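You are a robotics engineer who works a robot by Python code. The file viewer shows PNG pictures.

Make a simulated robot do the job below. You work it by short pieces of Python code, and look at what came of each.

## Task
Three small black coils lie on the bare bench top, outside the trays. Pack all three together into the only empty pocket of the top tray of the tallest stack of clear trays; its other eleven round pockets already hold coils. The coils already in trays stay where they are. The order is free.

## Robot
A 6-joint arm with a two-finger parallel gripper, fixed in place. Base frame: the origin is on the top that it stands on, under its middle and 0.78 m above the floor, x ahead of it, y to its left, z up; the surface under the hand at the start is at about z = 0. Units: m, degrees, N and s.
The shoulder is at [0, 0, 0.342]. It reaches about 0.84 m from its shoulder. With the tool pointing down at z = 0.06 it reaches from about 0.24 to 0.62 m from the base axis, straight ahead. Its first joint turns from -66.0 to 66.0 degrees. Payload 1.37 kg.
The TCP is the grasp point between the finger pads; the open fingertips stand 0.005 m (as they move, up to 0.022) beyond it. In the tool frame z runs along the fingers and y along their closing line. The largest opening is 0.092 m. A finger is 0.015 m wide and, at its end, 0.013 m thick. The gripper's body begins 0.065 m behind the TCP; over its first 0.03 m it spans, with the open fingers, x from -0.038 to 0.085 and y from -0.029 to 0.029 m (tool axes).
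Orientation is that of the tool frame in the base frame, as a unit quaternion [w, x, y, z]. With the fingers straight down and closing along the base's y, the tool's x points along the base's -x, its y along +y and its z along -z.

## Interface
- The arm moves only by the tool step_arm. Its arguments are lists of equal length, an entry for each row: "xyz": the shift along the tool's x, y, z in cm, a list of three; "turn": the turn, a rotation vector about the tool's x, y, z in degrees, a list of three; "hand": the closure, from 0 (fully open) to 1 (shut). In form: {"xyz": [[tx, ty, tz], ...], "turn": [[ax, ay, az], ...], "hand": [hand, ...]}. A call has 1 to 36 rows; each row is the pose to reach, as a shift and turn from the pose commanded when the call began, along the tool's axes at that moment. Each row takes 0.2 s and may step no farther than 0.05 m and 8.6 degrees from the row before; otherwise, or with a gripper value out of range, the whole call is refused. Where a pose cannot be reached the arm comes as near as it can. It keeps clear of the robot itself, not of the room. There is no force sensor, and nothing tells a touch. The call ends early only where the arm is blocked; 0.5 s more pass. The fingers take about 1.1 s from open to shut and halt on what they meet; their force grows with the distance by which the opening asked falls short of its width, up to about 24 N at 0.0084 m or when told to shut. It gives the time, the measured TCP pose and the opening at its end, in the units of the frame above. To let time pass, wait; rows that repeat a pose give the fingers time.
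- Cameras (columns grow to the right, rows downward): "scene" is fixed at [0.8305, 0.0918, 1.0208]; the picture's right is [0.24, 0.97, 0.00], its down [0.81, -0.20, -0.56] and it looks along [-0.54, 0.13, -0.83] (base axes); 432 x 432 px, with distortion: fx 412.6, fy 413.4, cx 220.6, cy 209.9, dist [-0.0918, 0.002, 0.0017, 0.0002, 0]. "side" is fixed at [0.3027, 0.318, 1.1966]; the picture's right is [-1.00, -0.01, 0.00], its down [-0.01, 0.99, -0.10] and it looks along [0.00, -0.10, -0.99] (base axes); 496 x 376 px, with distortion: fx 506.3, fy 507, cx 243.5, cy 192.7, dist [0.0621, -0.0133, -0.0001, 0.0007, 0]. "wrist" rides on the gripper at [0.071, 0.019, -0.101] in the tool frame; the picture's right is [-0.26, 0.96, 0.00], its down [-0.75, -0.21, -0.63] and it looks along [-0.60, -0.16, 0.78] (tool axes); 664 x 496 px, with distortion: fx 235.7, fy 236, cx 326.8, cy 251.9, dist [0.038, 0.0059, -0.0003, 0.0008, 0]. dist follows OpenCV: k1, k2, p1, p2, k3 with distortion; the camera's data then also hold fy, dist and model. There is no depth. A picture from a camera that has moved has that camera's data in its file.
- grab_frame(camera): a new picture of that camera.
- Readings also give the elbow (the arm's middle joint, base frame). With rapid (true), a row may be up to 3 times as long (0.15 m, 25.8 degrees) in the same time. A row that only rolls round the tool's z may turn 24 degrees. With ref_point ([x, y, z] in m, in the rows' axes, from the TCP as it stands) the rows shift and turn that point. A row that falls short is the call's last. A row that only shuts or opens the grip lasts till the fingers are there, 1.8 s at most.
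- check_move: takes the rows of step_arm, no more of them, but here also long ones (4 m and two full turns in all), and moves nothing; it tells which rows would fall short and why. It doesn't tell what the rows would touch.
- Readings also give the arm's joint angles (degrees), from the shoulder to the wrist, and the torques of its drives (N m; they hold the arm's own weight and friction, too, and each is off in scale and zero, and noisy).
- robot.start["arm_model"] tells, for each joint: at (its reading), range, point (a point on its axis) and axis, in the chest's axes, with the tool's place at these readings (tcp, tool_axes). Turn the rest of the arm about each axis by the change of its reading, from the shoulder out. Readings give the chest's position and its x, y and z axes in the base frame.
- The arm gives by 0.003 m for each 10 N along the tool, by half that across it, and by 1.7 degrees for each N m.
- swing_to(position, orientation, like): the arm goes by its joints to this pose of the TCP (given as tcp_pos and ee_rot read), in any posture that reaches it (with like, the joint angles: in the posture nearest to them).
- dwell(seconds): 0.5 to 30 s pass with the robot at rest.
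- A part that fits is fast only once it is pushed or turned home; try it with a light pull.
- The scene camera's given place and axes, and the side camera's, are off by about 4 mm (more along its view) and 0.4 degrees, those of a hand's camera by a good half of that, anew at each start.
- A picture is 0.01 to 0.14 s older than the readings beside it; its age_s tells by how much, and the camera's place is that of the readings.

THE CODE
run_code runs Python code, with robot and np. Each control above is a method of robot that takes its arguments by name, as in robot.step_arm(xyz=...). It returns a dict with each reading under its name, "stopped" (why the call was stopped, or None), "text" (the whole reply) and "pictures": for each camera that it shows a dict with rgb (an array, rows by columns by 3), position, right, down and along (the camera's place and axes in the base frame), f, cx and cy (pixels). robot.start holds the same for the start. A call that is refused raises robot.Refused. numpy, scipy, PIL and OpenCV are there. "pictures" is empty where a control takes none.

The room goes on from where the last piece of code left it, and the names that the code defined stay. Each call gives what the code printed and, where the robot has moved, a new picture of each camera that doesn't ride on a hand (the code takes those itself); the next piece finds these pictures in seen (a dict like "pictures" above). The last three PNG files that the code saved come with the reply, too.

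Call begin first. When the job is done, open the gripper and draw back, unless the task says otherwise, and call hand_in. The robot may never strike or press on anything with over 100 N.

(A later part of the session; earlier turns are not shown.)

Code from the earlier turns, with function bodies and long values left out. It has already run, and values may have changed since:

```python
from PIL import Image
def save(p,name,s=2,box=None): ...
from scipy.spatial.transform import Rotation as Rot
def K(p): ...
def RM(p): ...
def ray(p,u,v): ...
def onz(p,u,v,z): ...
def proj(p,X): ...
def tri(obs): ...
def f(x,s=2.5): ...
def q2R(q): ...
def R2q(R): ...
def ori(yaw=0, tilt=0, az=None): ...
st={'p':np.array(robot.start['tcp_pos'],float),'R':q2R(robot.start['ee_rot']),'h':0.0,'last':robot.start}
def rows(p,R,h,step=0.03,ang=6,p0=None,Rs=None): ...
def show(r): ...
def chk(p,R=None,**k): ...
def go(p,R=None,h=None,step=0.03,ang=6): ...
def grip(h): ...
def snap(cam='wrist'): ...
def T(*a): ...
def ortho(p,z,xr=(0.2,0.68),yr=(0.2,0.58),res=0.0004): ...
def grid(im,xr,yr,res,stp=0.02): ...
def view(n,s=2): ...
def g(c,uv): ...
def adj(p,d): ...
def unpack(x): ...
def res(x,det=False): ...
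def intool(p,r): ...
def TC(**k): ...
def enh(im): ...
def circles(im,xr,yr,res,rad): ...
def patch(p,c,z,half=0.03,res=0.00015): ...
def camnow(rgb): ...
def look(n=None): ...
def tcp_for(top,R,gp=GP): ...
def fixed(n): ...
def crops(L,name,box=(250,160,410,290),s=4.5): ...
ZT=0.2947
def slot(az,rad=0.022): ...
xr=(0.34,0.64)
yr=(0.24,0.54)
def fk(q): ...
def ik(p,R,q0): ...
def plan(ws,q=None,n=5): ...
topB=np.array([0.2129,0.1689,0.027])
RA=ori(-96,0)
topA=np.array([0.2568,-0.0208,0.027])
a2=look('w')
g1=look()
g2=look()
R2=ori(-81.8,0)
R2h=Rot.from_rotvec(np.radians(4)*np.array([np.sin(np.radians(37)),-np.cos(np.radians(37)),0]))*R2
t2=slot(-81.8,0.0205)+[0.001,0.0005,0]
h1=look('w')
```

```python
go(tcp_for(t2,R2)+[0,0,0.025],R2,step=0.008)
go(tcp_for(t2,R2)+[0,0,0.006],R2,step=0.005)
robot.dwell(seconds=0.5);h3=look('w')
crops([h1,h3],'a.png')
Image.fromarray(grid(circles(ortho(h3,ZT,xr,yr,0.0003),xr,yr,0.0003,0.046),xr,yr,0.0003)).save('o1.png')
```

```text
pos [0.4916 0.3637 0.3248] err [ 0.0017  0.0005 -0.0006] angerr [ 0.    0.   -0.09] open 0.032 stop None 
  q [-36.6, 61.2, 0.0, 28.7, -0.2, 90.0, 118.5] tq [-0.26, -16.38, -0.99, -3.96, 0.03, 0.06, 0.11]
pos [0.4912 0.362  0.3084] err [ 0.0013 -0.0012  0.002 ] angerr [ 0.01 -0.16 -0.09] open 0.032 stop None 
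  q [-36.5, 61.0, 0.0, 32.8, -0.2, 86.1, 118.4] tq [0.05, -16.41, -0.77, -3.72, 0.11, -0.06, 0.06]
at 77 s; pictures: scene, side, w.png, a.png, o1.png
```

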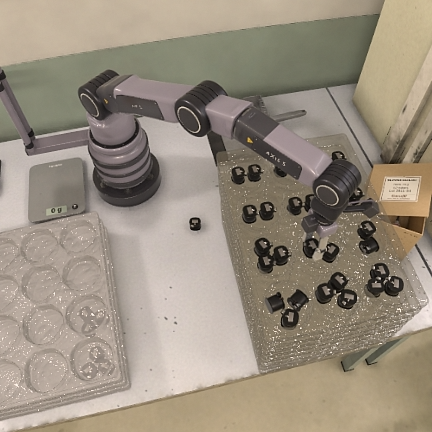

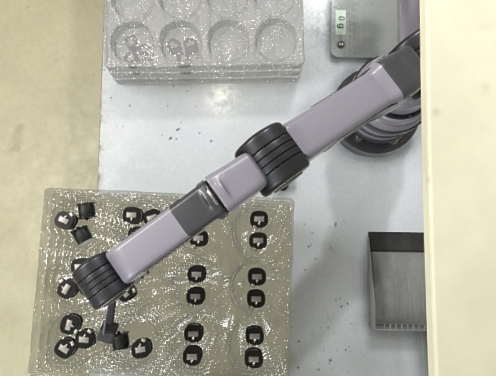

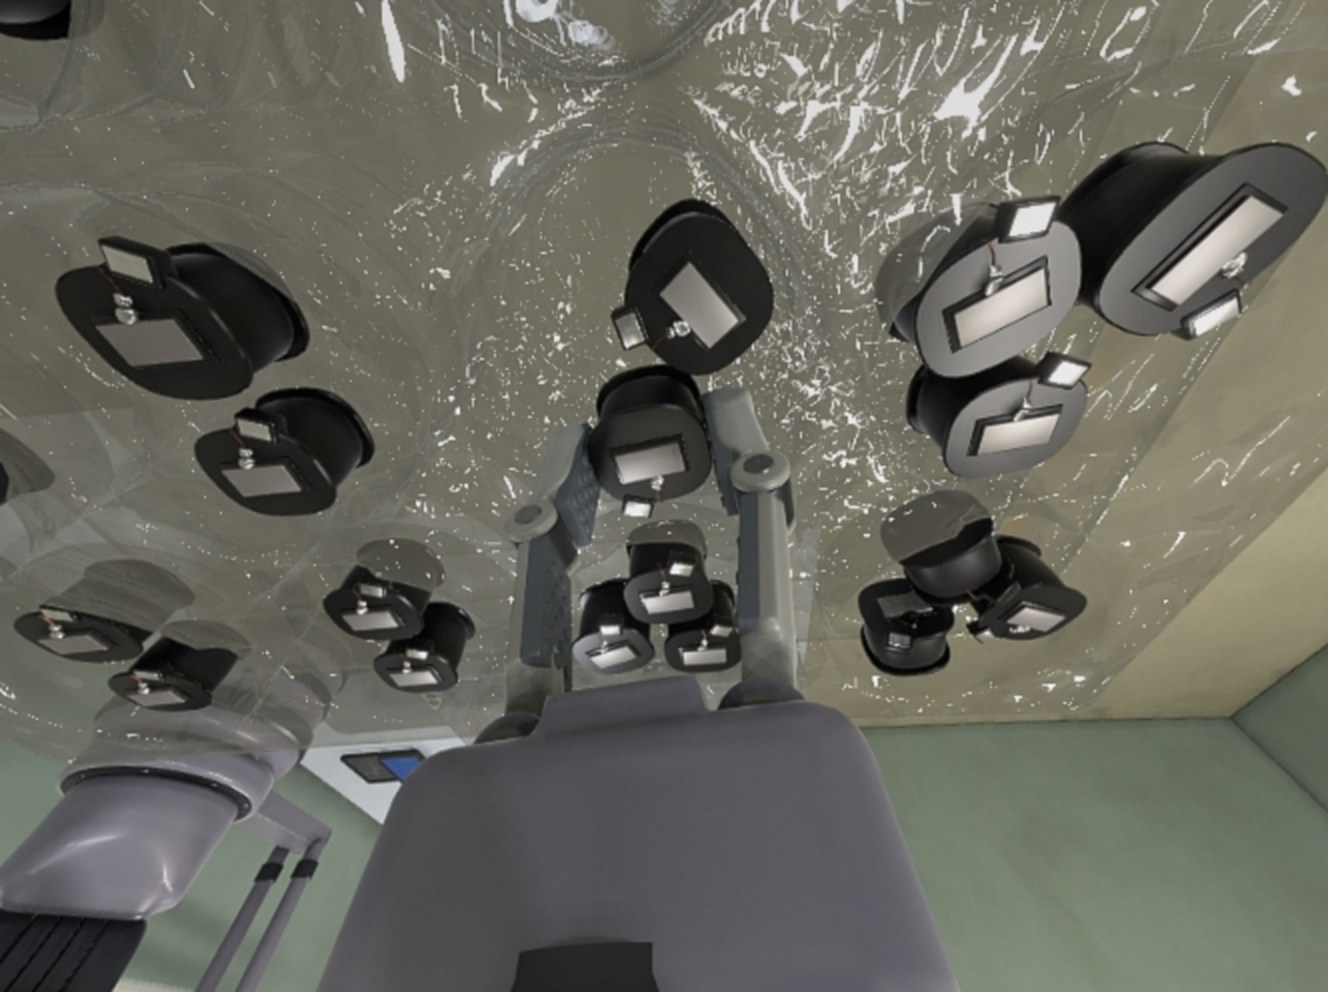

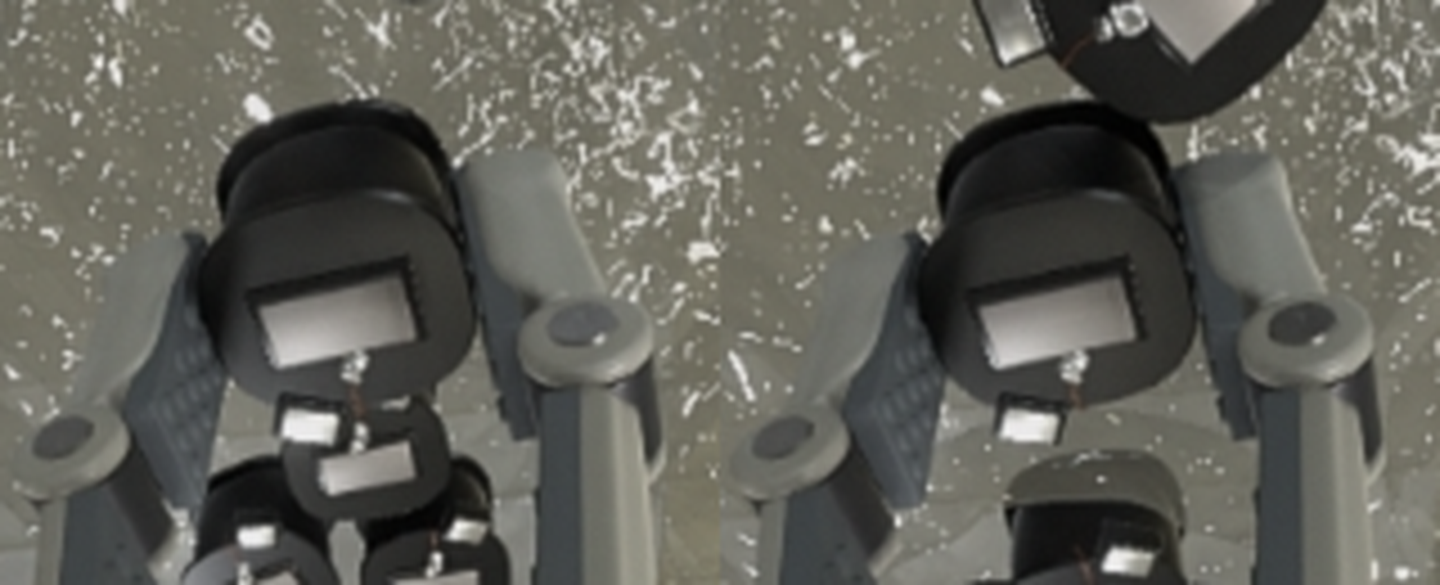

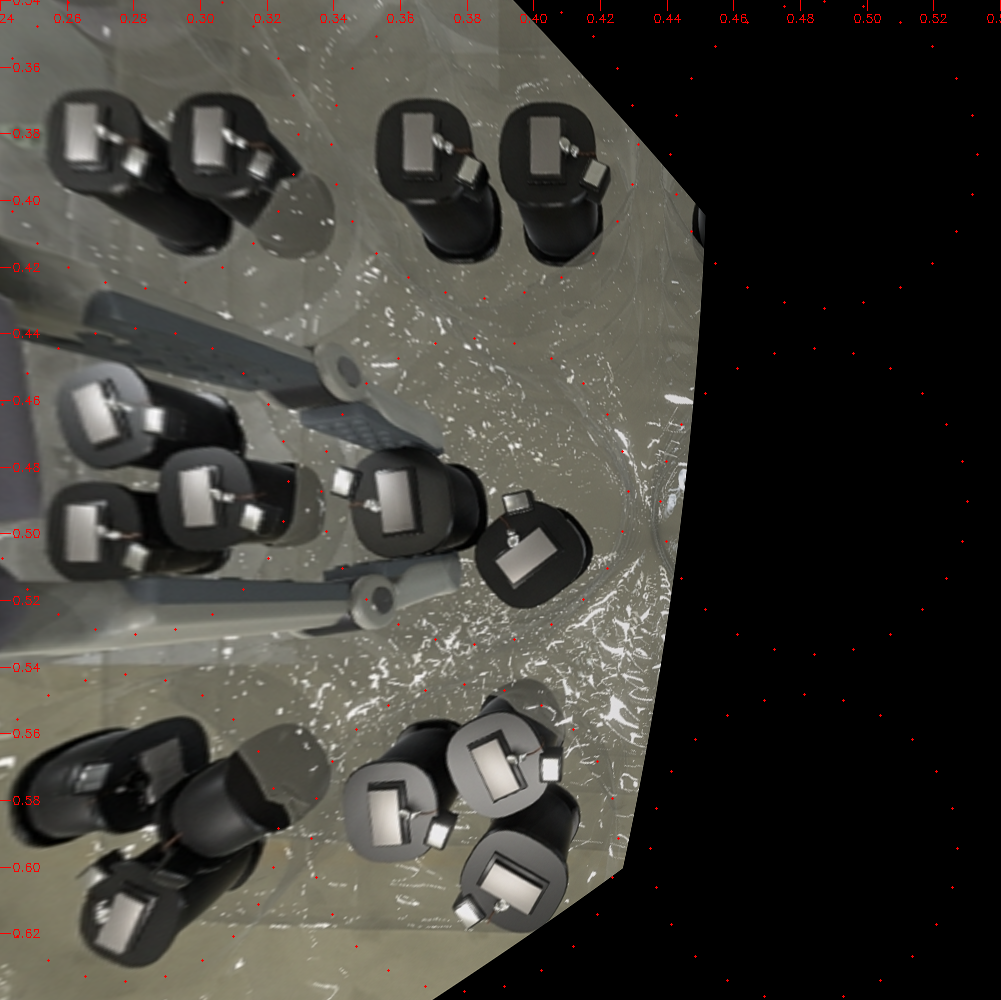

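```python
go(tcp_for(t2,R2)+[0,0,0.0],R2,step=0.003)
robot.dwell(seconds=0.5);h4=look()
grip(0.59)
robot.dwell(seconds=0.5);h5=look()
go(tcp_for(t2,R2)+[0,0,0.018],R2,step=0.005)
go(tcp_for(t2,R2h)+[0,0,0.048],R2h,step=0.011)
robot.dwell(seconds=0.5);h6=look('w')
crops([h3,h4,h5],'a.png',s=3.2)
Image.fromarray(grid(circles(ortho(h6,ZT,xr,yr,0.0003),xr,yr,0.0003,0.046),xr,yr,0.0003)).save('o1.png')
```

```text
pos [0.4914 0.3622 0.3016] err [ 0.0015 -0.001   0.0012] angerr [ 0.01 -0.16 -0.09] open 0.032 stop None 
  q [-36.5, 60.4, 0.0, 35.2, -0.2, 84.3, 118.4] tq [0.62, -16.28, -1.11, -3.86, 0.08, -0.07, 0.09]
pos [0.4924 0.3625 0.3016] err [ 0.0025 -0.0007  0.0012] angerr [ 0.01 -0.16 -0.09] open 0.038 stop None 
  q [-36.4, 60.4, 0.0, 35.1, -0.2, 84.3, 118.3] tq [0.29, -15.63, -0.91, -4.08, 0.1, 0.04, 0.02]
pos [0.4905 0.3623 0.3192] err [ 0.0006 -0.0009  0.0008] angerr [ 0.01 -0.16 -0.09] open 0.038 stop None 
  q [-36.4, 60.6, 0.0, 31.0, -0.2, 88.2, 118.3] tq [0.41, -16.2, -0.75, -3.45, 0.05, -0.05, 0.04]
pos [0.4898 0.3614 0.3488] err [ 0.0003 -0.0015  0.0004] angerr [-0.05 -0.21 -0.09] open 0.038 stop None 
  q [-36.5, 55.8, 0.0, 35.5, -0.2, 84.6, 118.4] tq [-0.3, -14.89, -1.09, -3.91, 0.09, -0.01, 0.07]
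at 82 s; pictures: scene, side, w.png, a.png, o1.png
```

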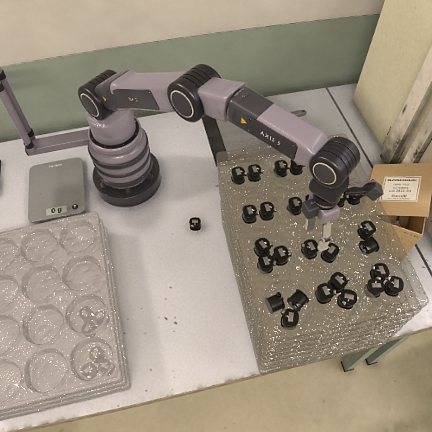

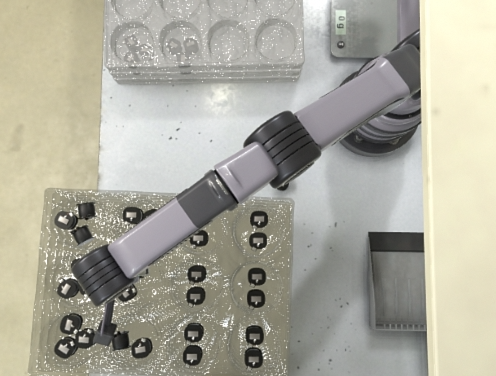

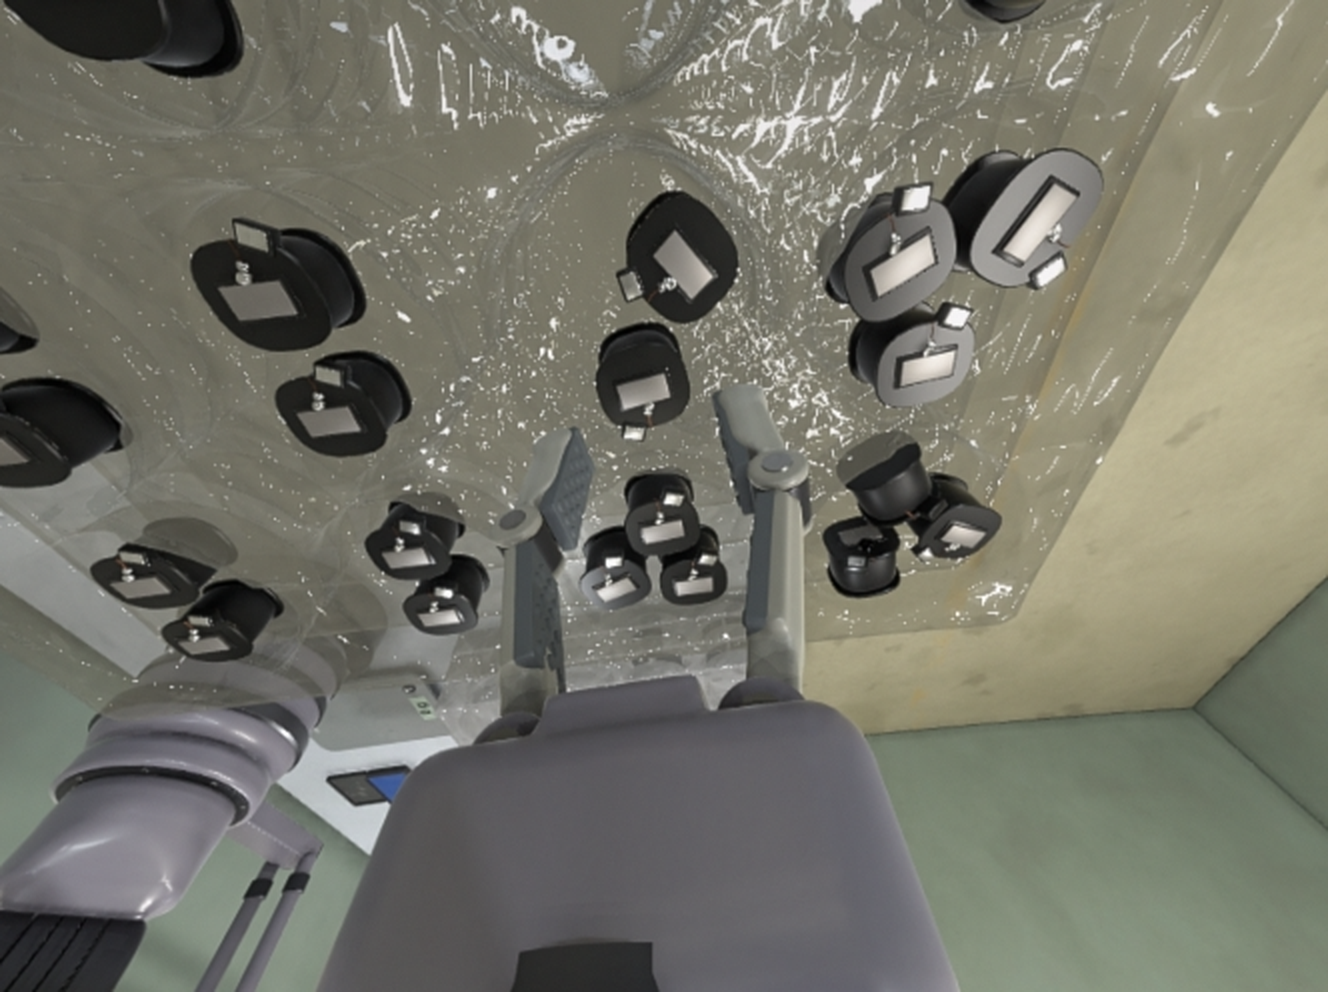

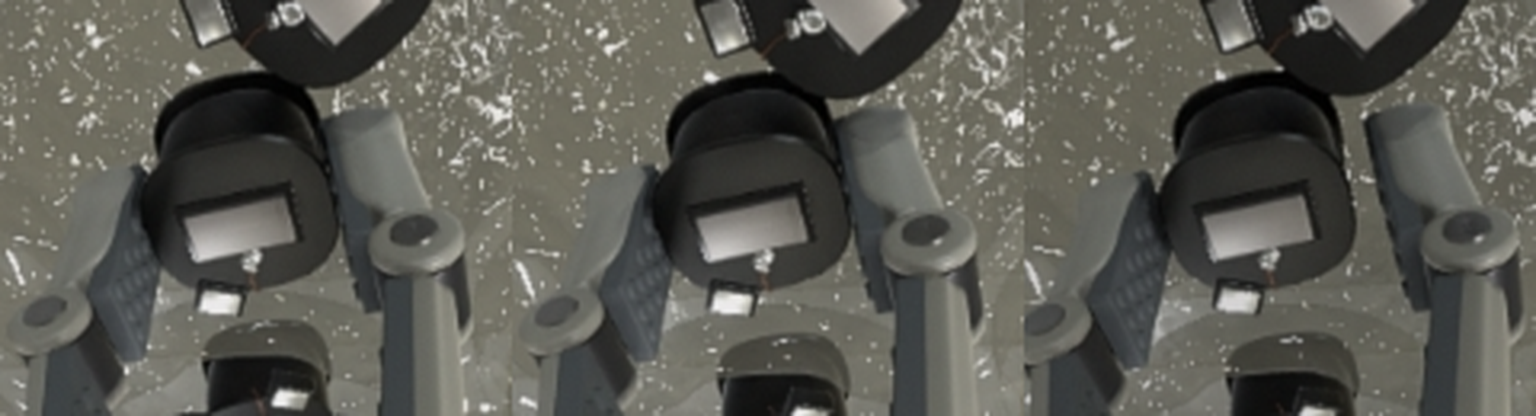

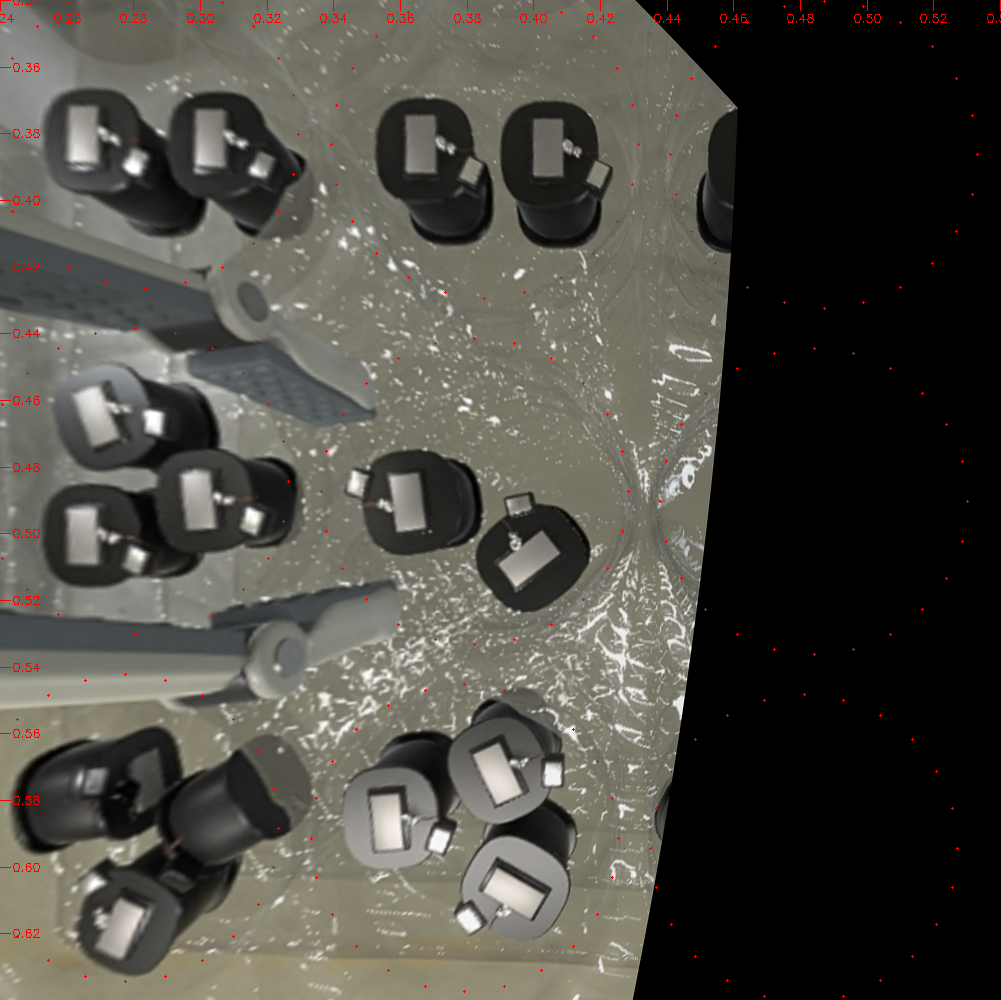

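```python
RB=ori(-14.5,-11)
go([0.44,0.32,0.39],R2h,step=0.02)
go([0.37,0.08,0.39],ori(-14.5,0),h=0.48)
W=[([0.28,0.09,0.2],RB),([0.23,0.13,0.10],RB),(tcp_for(topB,RB)+[0,0,0.038],RB),(tcp_for(topB,RB),RB)]
plan(W,n=4)
go(*W[0])
b0=look('w')
```

```text
pos [0.441  0.3185 0.3892] err [ 0.001  -0.0015 -0.0008] angerr [-0.12 -0.3  -0.1 ] open 0.038 stop None 
  q [-35.9, 38.5, 0.0, 61.8, -0.2, 75.5, 117.9] tq [0.22, -12.51, -1.19, -4.25, 0.09, 0.04, 0.06]
pos [0.3694 0.0805 0.3908] err [-0.0006  0.0005  0.0008] angerr [-0.01 -0.11  0.25] open 0.0481 stop None 
  q [-12.4, 13.3, 0.0, 103.2, 0.0, 63.4, 26.7] tq [0.47, -7.38, -0.99, -3.96, 0.18, 0.14, 0.06]
[0.347 0.084 0.342] [-13.  15.   0. 112.   2.  56.  26.] e0.0 wrist [0.355 0.082 0.536] elb [0.117 0.028 0.679]
[0.324 0.086 0.295] [-13.  18.   0. 119.   3.  48.  25.] e0.0 wrist [0.342 0.081 0.488] elb [0.133 0.032 0.673]
[0.302 0.088 0.247] [-14.  22.   0. 126.   6.  40.  23.] e0.0 wrist [0.329 0.081 0.439] elb [0.158 0.039 0.661]
[0.28 0.09 0.2 ] [-14.  28.   0. 131.  10.  31.  20.] e0.0 wrist [0.316 0.081 0.39 ] elb [0.19  0.049 0.642]

[0.268 0.1   0.175] [-16.  32.   0. 133.  13.  25.  18.] e0.0 wrist [0.303 0.091 0.365] elb [0.205 0.062 0.629]
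[0.255 0.11  0.15 ] [-19.  36.   0. 135.  19.  19.  15.] e0.0 wrist [0.291 0.101 0.34 ] elb [0.221 0.077 0.614]
[0.243 0.12  0.125] [-21.  40.   0. 137.  28.  14.   8.] e0.0 wrist [0.278 0.111 0.315] elb [0.236 0.094 0.595]
[0.23 0.13 0.1 ] [-24.  45.   0. 138.  49.   9. -10.] e0.0 wrist [0.266 0.121 0.29 ] elb [0.25  0.113 0.573]

[0.226 0.14  0.093] [-26.  46.   0. 137.  57.   9. -16.] e0.0 wrist [0.262 0.13  0.283] elb [0.251 0.125 0.566]
[0.222 0.149 0.085] [-28.  48.   0. 137.  66.   8. -23.] e0.0 wrist [0.257 0.14  0.276] elb [0.251 0.137 0.559]
[0.217 0.159 0.078] [-30.  49.   0. 136.  74.   8. -29.] e0.0 wrist [0.253 0.15  0.268] elb [0.251 0.148 0.552]
[0.213 0.169 0.071] [-32.  51.   0. 136.  81.   8. -35.] e0.0 wrist [0.249 0.159 0.261] elb [0.25  0.16  0.544]

[0.213 0.169 0.061] [-32.  52.   0. 135.  91.   8. -44.] e0.0 wrist [0.249 0.159 0.251] elb [0.255 0.163 0.535]
[0.213 0.169 0.052] [-32.  54.   0. 135.  99.   8. -53.] e0.0 wrist [0.249 0.159 0.242] elb [0.26  0.166 0.525]
[0.213 0.169 0.042] [-32.  56.   0. 134. 107.   8. -61.] e0.0 wrist [0.249 0.159 0.232] elb [0.265 0.169 0.515]
[0.213 0.169 0.033] [-32.  58.   0. 133. 114.   9. -68.] e0.0 wrist [0.249 0.159 0.223] elb [0.27  0.172 0.505]

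pos [0.2823 0.0894 0.199 ] err [ 0.0023 -0.0006 -0.001 ] angerr [ 0.2  -0.14 -0.07] open 0.0481 stop None 
  q [-14.0, 28.6, 0.0, 130.4, 10.6, 30.9, 19.0] tq [0.26, -9.57, -1.18, -1.77, 0.16, 0.25, 0.04]
at 88 s; pictures: scene, side, w.png
```

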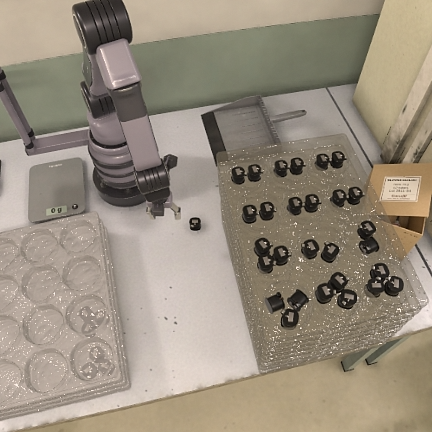

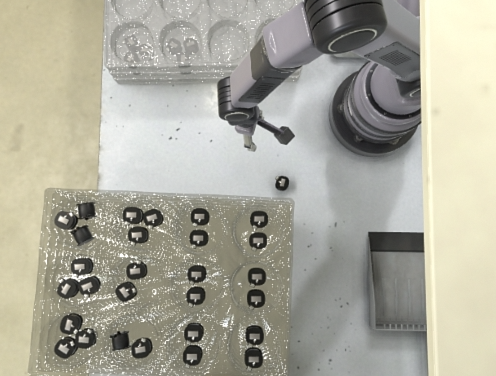

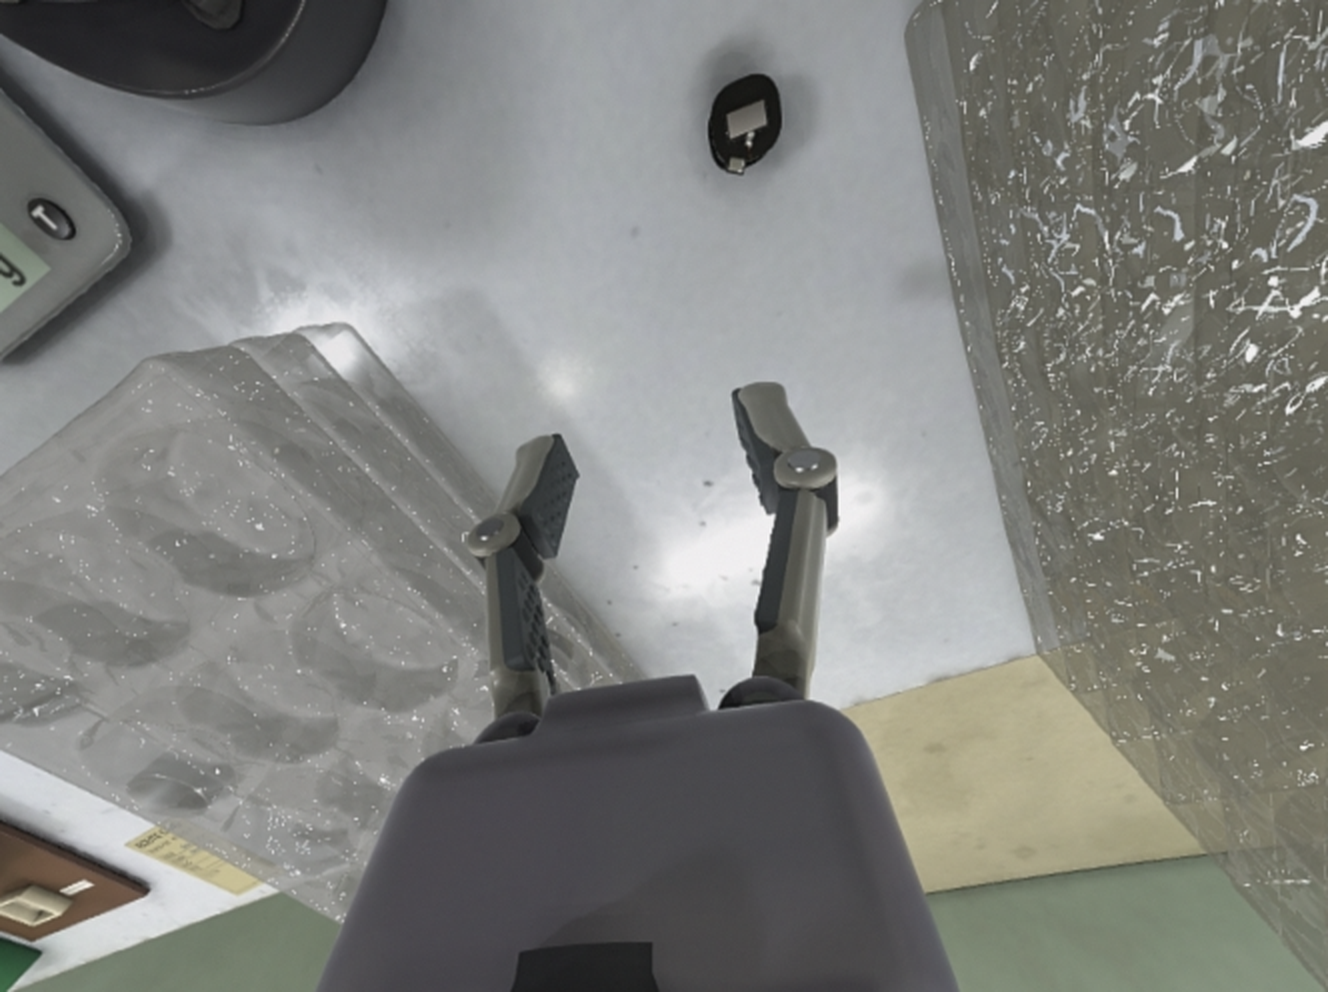

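```python
go(*W[1],step=0.015)
go(*W[2],step=0.008)
robot.dwell(seconds=0.5)
b1=look('w')
Image.fromarray(patch(b1,topB,0.0255)).save('a.png')
save(np.hstack([snap('scene')['rgb'][60:260,110:290],snap('side')['rgb'][60:260,180:360]]),'b.png',4)
```

```text
pos [0.2316 0.1302 0.0993] err [ 0.0016  0.0002 -0.0007] angerr [ 0.18 -0.26 -0.07] open 0.0481 stop None 
  q [-24.2, 45.1, 0.0, 137.4, 49.6, 9.1, -11.0] tq [0.74, -10.42, -1.12, -0.49, 0.1, 0.25, 0.02]
pos [0.2155 0.1684 0.0704] err [ 0.0023 -0.0002 -0.0002] angerr [ 0.18 -0.26 -0.07] open 0.0481 stop None 
  q [-32.4, 51.0, 0.0, 135.4, 83.5, 8.1, -37.1] tq [0.43, -10.77, -1.13, -0.18, 0.12, 0.18, 0.06]
at 92 s; pictures: scene, side, w.png, a.png, b.png
```

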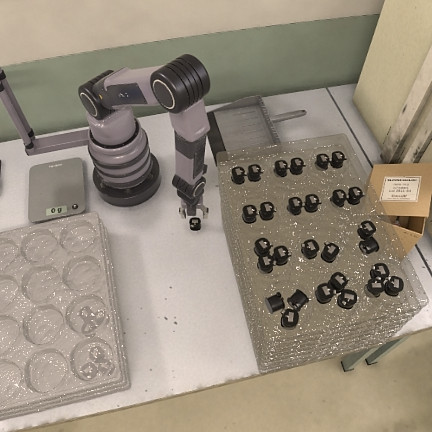

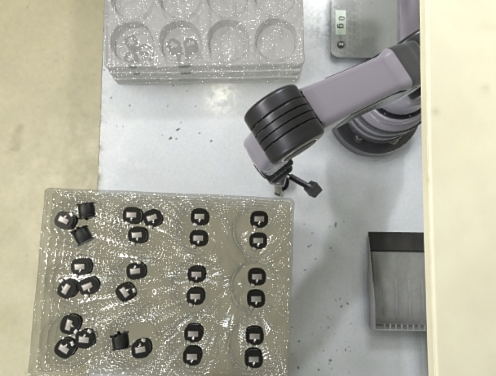

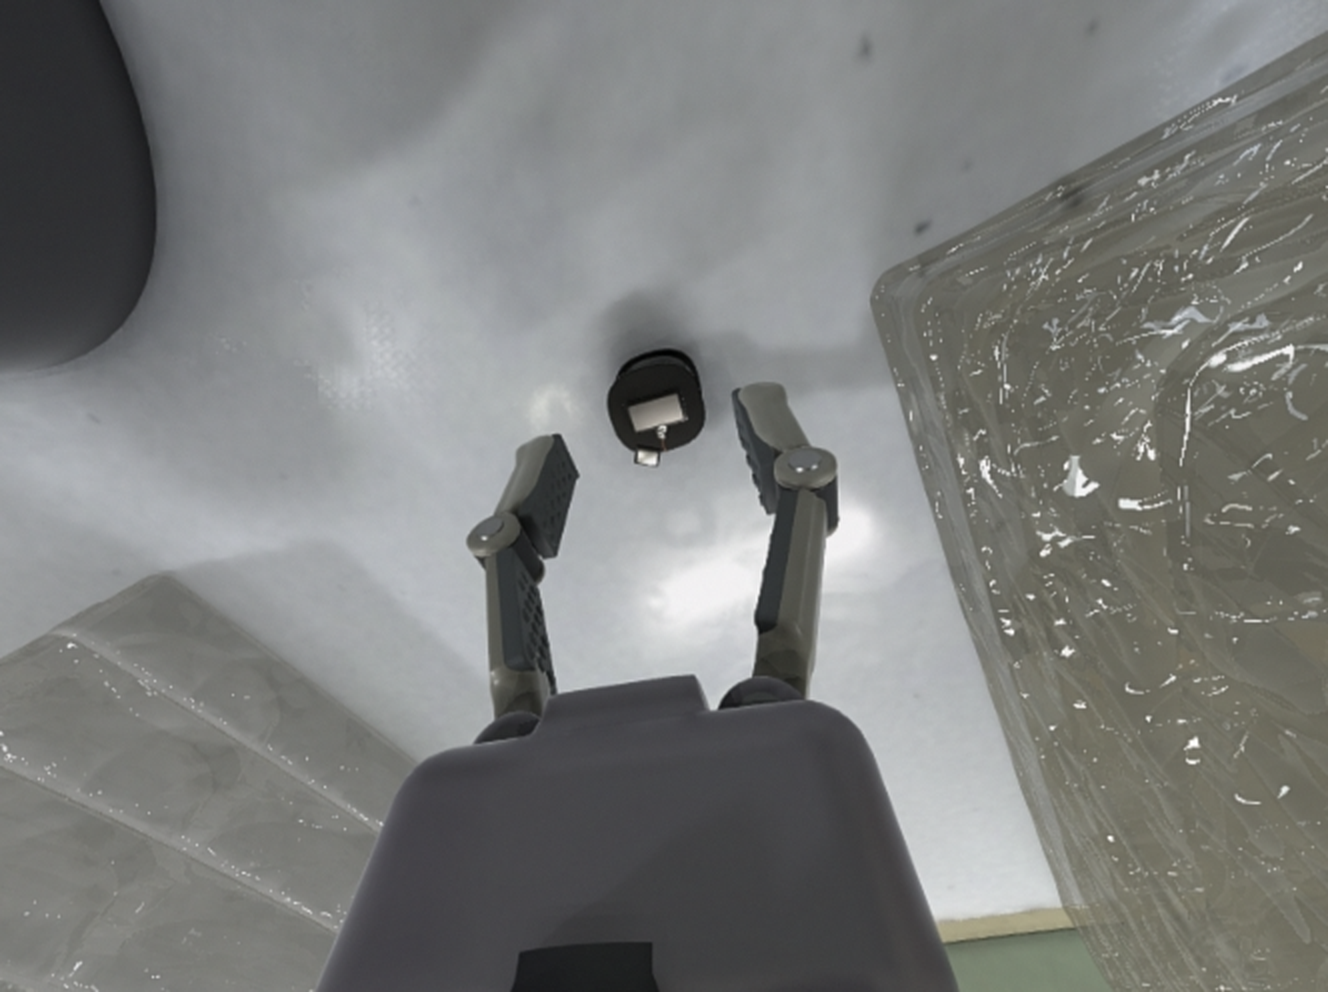

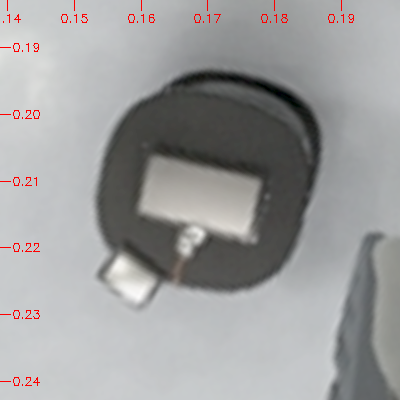

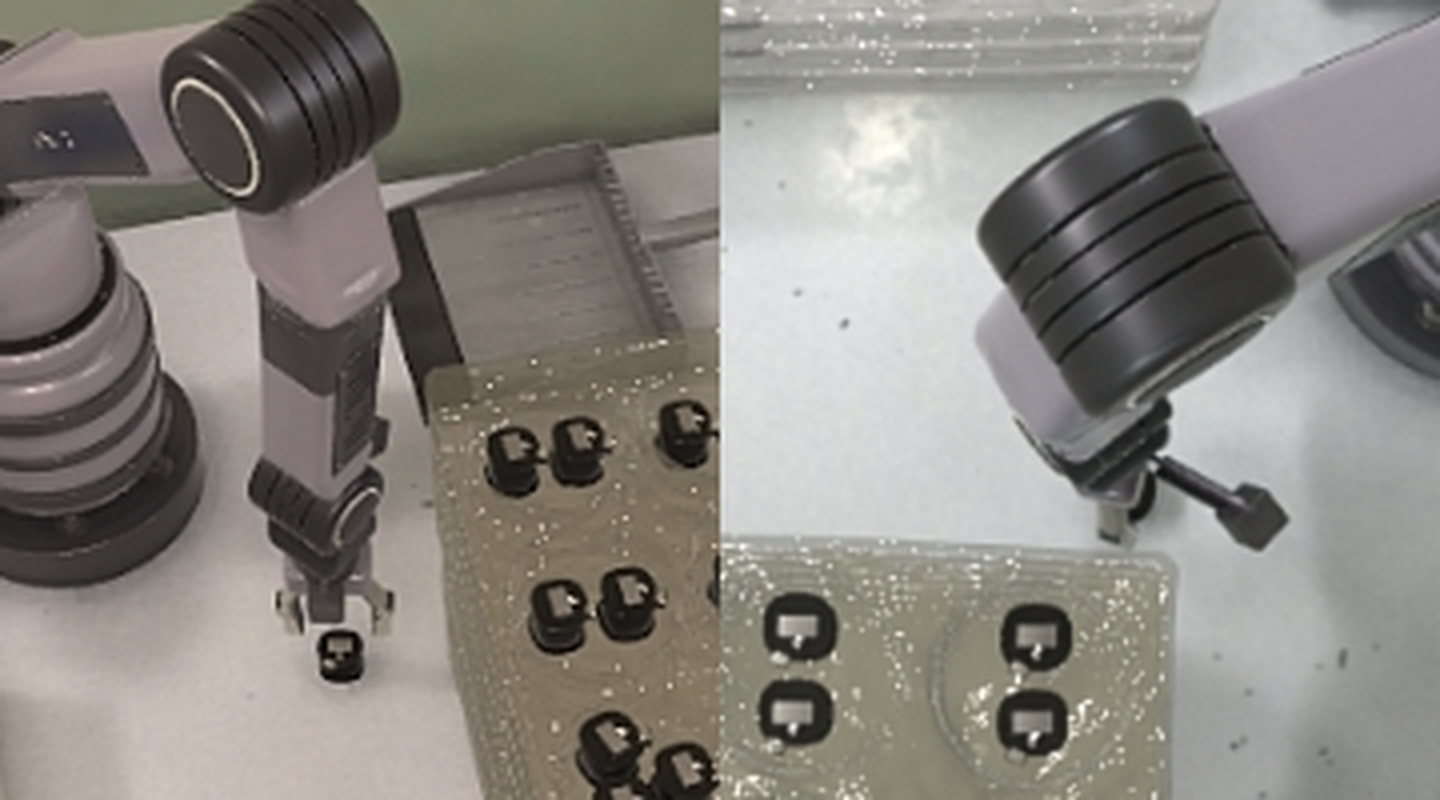

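```python
topB=np.array([0.2116,0.1692,0.027])
go(tcp_for(topB,RB)+[0,0,0.001],RB,step=0.005)
robot.dwell(seconds=0.5)
b2=look('w')
Image.fromarray(patch(b2,topB,0.0255)).save('a.png')
```

```text
pos [0.2137 0.169  0.0348] err [0.0018 0.0001 0.0012] angerr [ 0.3  -0.27 -0.08] open 0.0481 stop None 
  q [-32.5, 57.9, 0.0, 133.2, 114.7, 9.0, -68.6] tq [-0.05, -10.83, -1.02, 0.36, -0.02, 0.07, 0.12]
at 95 s; pictures: scene, side, w.png, a.png
```

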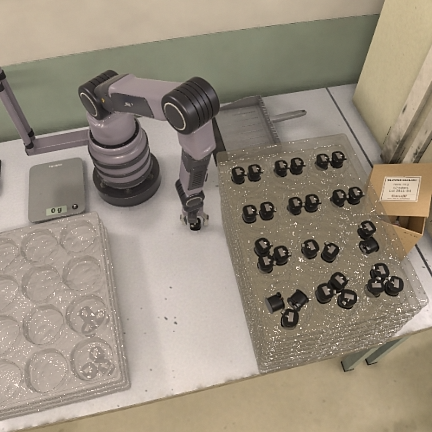

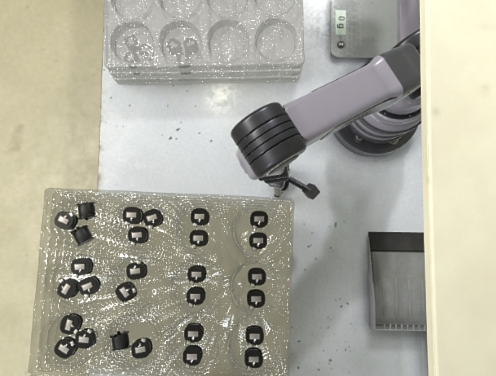

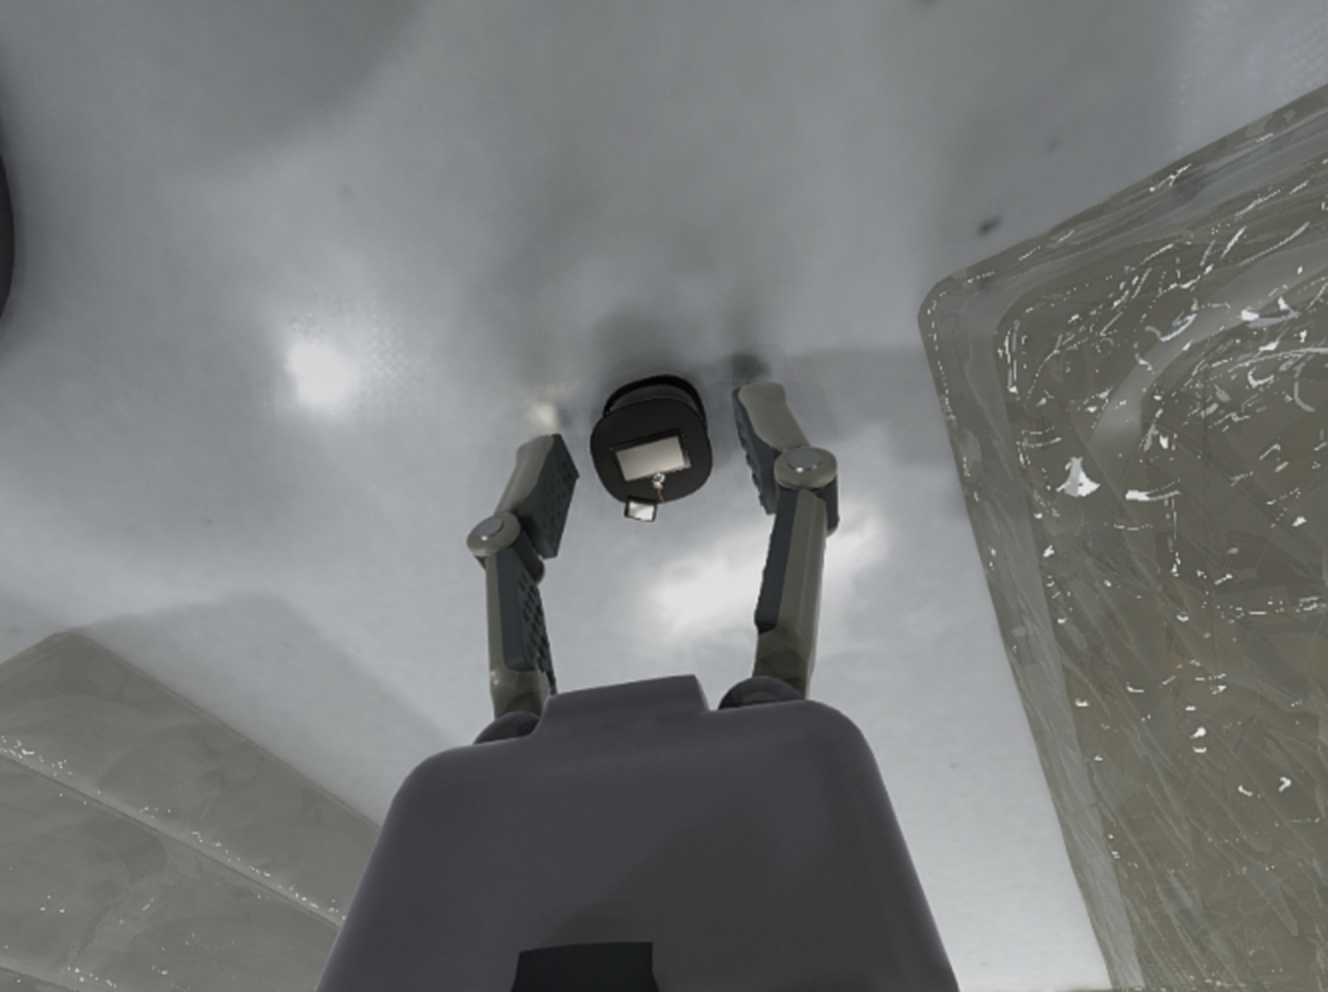

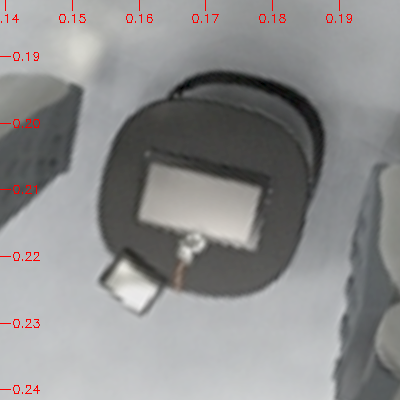

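```python
grip(0.76)
robot.dwell(seconds=0.5)
g1=look()
go(st['p']+[0.002,-0.008,0.038],step=0.006)
robot.dwell(seconds=0.5)
g2=look()
crops([g1,g2],'a.png')
R3=ori(158.2,-11);t3=np.array([0.4672,0.3928,ZT])
plan([W[1],W[0],([0.37,0.07,0.39],RB),([0.38,0.10,0.39],ori(70,-11)),([0.39,0.15,0.39],R3),([0.42,0.34,0.385],R3),(tcp_for(t3,R3)+[0,0,0.05],R3),(tcp_for(t3,R3),R3)],n=2);
```

```text
pos [0.2138 0.1689 0.035 ] err [0.0019 0.     0.0014] angerr [ 0.3  -0.27 -0.08] open 0.0319 stop None 
  q [-32.5, 57.9, 0.0, 133.2, 114.7, 9.0, -68.5] tq [0.32, -11.02, -0.95, 0.47, 0.06, 0.15, 0.06]
pos [0.2157 0.1594 0.0694] err [ 0.0018 -0.0015 -0.0022] angerr [ 0.3  -0.27 -0.08] open 0.0319 stop None 
  q [-30.7, 50.9, 0.0, 136.3, 87.2, 7.9, -42.4] tq [0.22, -10.07, -0.76, 0.05, -0.05, 0.12, 0.13]
[0.223 0.145 0.085] [-27.  48.   0. 137.  68.   8. -26.] e0.0 wrist [0.258 0.135 0.275] elb [0.254 0.133 0.558]
[0.23 0.13 0.1 ] [-24.  45.   0. 138.  49.   9. -10.] e0.0 wrist [0.266 0.121 0.29 ] elb [0.25  0.113 0.573]

[0.255 0.11  0.15 ] [-19.  36.   0. 135.  19.  19.  15.] e0.0 wrist [0.291 0.101 0.34 ] elb [0.221 0.077 0.614]
[0.28 0.09 0.2 ] [-14.  28.   0. 131.  10.  31.  20.] e0.0 wrist [0.316 0.081 0.39 ] elb [0.19  0.049 0.642]

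[0.325 0.08  0.295] [-11.  20.   0. 116.   6.  54.  22.] e0.0 wrist [0.361 0.071 0.485] elb [0.148 0.03  0.667]
[0.37 0.07 0.39] [-8. 18.  0. 96.  4. 75. 21.] e0.0 wrist [0.406 0.061 0.58 ] elb [0.14  0.022 0.671]

[0.375 0.085 0.39 ] [-14.  20.   0.  94.  -3.  77. -13.] e0.0 wrist [0.408 0.102 0.58 ] elb [0.146 0.037 0.667]
[0.38 0.1  0.39] [-19.  19.   0.  95.  -9.  73. -48.] e0.0 wrist [0.393 0.135 0.58 ] elb [0.138 0.048 0.669]

[0.385 0.125 0.39 ] [-23.  17.   0.  98. -12.  65. -86.] e0.0 wrist [0.37  0.159 0.58 ] elb [0.124 0.054 0.674]
[0.39 0.15 0.39] [ -25.   16.    0.  101.  -10.   57. -129.] e0.0 wrist [0.356 0.164 0.58 ] elb [0.114 0.053 0.678]

[0.405 0.245 0.388] [ -35.   25.    0.   87.  -10.   63. -119.] e0.0 wrist [0.371 0.259 0.578] elb [0.146 0.103 0.653]
[0.42  0.34  0.385] [ -42.   37.    0.   65.  -10.   73. -113.] e0.0 wrist [0.386 0.354 0.575] elb [0.178 0.164 0.607]

[0.442 0.367 0.368] [ -43.   45.    0.   54.  -10.   76. -113.] e0.0 wrist [0.408 0.38  0.558] elb [0.201 0.188 0.573]
[0.465 0.393 0.35 ] [ -43.   54.    0.   38.  -10.   83. -114.] e0.0 wrist [0.431 0.407 0.541] elb [0.225 0.213 0.524]

[0.465 0.393 0.325] [ -43.   54.    0.   44.  -10.   78. -113.] e0.0 wrist [0.431 0.407 0.516] elb [0.224 0.213 0.524]
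[0.465 0.393 0.3  ] [ -43.   55.    0.   48.  -10.   73. -112.] e0.0 wrist [0.431 0.407 0.491] elb [0.226 0.214 0.522]
at 99 s; pictures: scene, side, a.png
```

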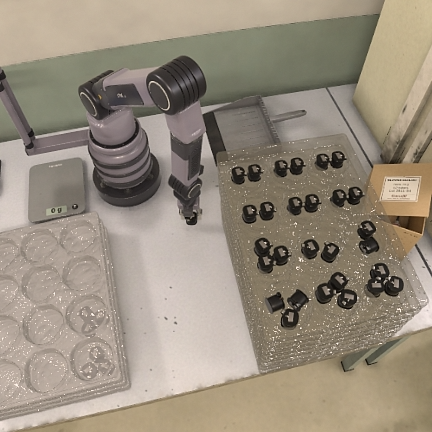

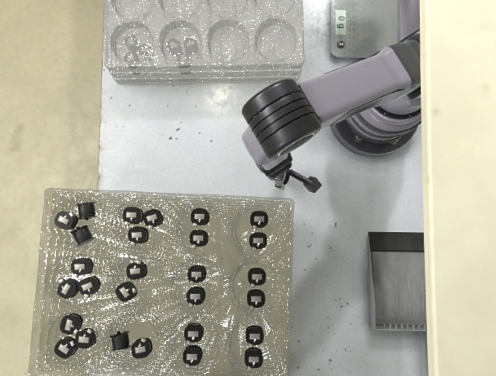

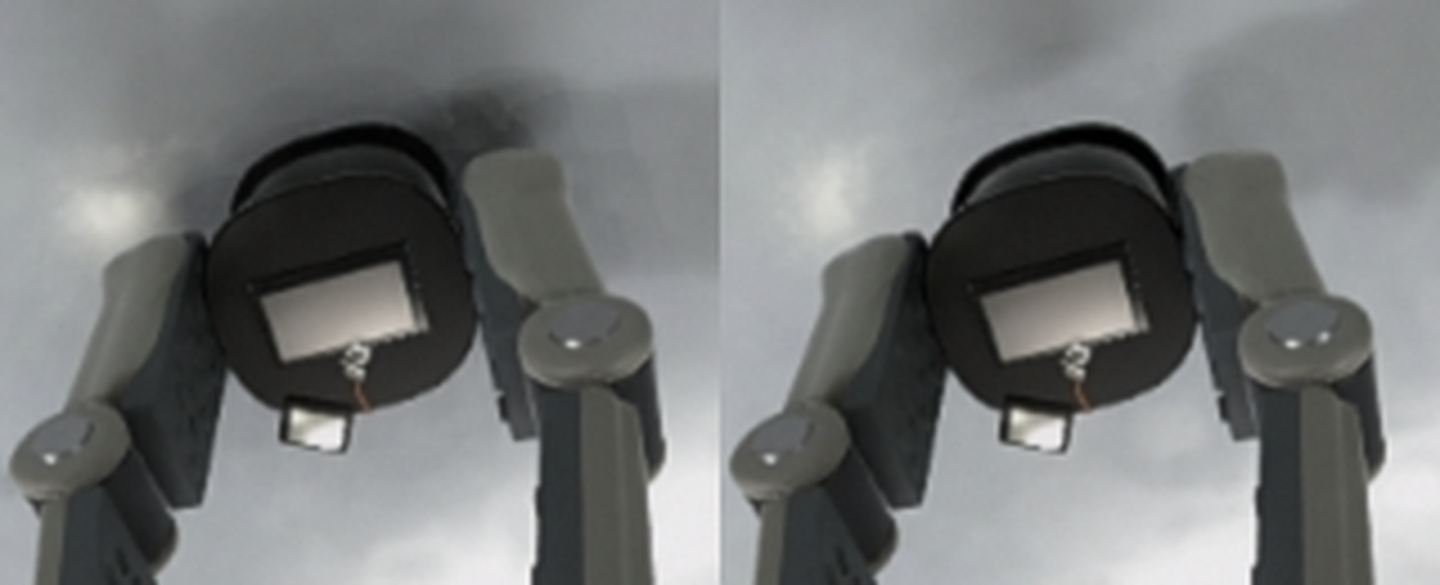

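```python
go(*W[1],step=0.008)
go(*W[0],step=0.018)
go([0.37,0.07,0.39],RB,step=0.025)
go([0.38,0.10,0.39],ori(70,-11))
go([0.39,0.15,0.39],R3)
go([0.42,0.34,0.385],R3,step=0.025)
go(tcp_for(t3,R3)+[0,0,0.05],R3,step=0.012)
robot.dwell(seconds=0.5)
h1=look('w')
Image.fromarray(grid(circles(ortho(h1,ZT,xr,yr,0.0003),xr,yr,0.0003,0.046),xr,yr,0.0003)).save('o1.png')
```

```text
pos [0.231  0.1297 0.1012] err [ 0.001  -0.0003  0.0012] angerr [-0.26 -0.09 -0.03] open 0.0319 stop None 
  q [-24.5, 44.9, 0.0, 137.4, 47.0, 9.2, -8.0] tq [0.0, -9.55, -0.86, -0.17, -0.02, 0.11, 0.13]
pos [0.2809 0.0882 0.2009] err [ 0.0009 -0.0018  0.0009] angerr [-0.27 -0.09 -0.14] open 0.0319 stop None 
  q [-14.2, 28.3, 0.0, 130.6, 9.8, 31.2, 20.0] tq [0.03, -8.59, -0.97, -1.98, 0.05, 0.1, 0.12]
pos [0.3693 0.0693 0.3917] err [-0.0007 -0.0007  0.0017] angerr [-0.27 -0.09 -0.14] open 0.0319 stop None 
  q [-8.6, 18.2, 0.0, 96.9, 4.2, 75.1, 21.8] tq [0.52, -8.76, -0.95, -3.23, 0.11, 0.11, 0.05]
pos [0.3806 0.0996 0.3914] err [ 0.0006 -0.0004  0.0014] angerr [-0.07 -0.14 -0.27] open 0.0319 stop None 
  q [-18.9, 19.1, 0.0, 95.2, -9.0, 72.9, -47.6] tq [-0.05, -9.42, -1.0, -3.62, -0.16, 0.0, 0.01]
pos [0.3912 0.1501 0.3912] err [0.0012 0.0001 0.0012] angerr [-0.04 -0.33 -0.09] open 0.0319 stop None 
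  q [-24.6, 15.5, 0.0, 100.9, -9.8, 56.0, -128.6] tq [-0.41, -8.37, -1.01, -4.1, -0.02, -0.05, 0.11]
pos [0.4193 0.3409 0.384 ] err [-0.0007  0.0009 -0.001 ] angerr [-0.14 -0.31 -0.21] open 0.0319 stop None 
  q [-42.7, 37.3, 0.0, 65.9, -10.7, 72.2, -112.4] tq [-0.11, -12.76, -1.33, -3.63, -0.02, -0.15, 0.08]
pos [0.4635 0.3925 0.3498] err [-0.0015 -0.0008 -0.0005] angerr [-0.14 -0.31 -0.21] open 0.0319 stop None 
  q [-43.5, 54.1, 0.0, 39.5, -10.3, 81.8, -113.4] tq [0.21, -15.8, -0.81, -4.03, -0.17, -0.12, 0.1]
at 115 s; pictures: scene, side, w.png, o1.png
```

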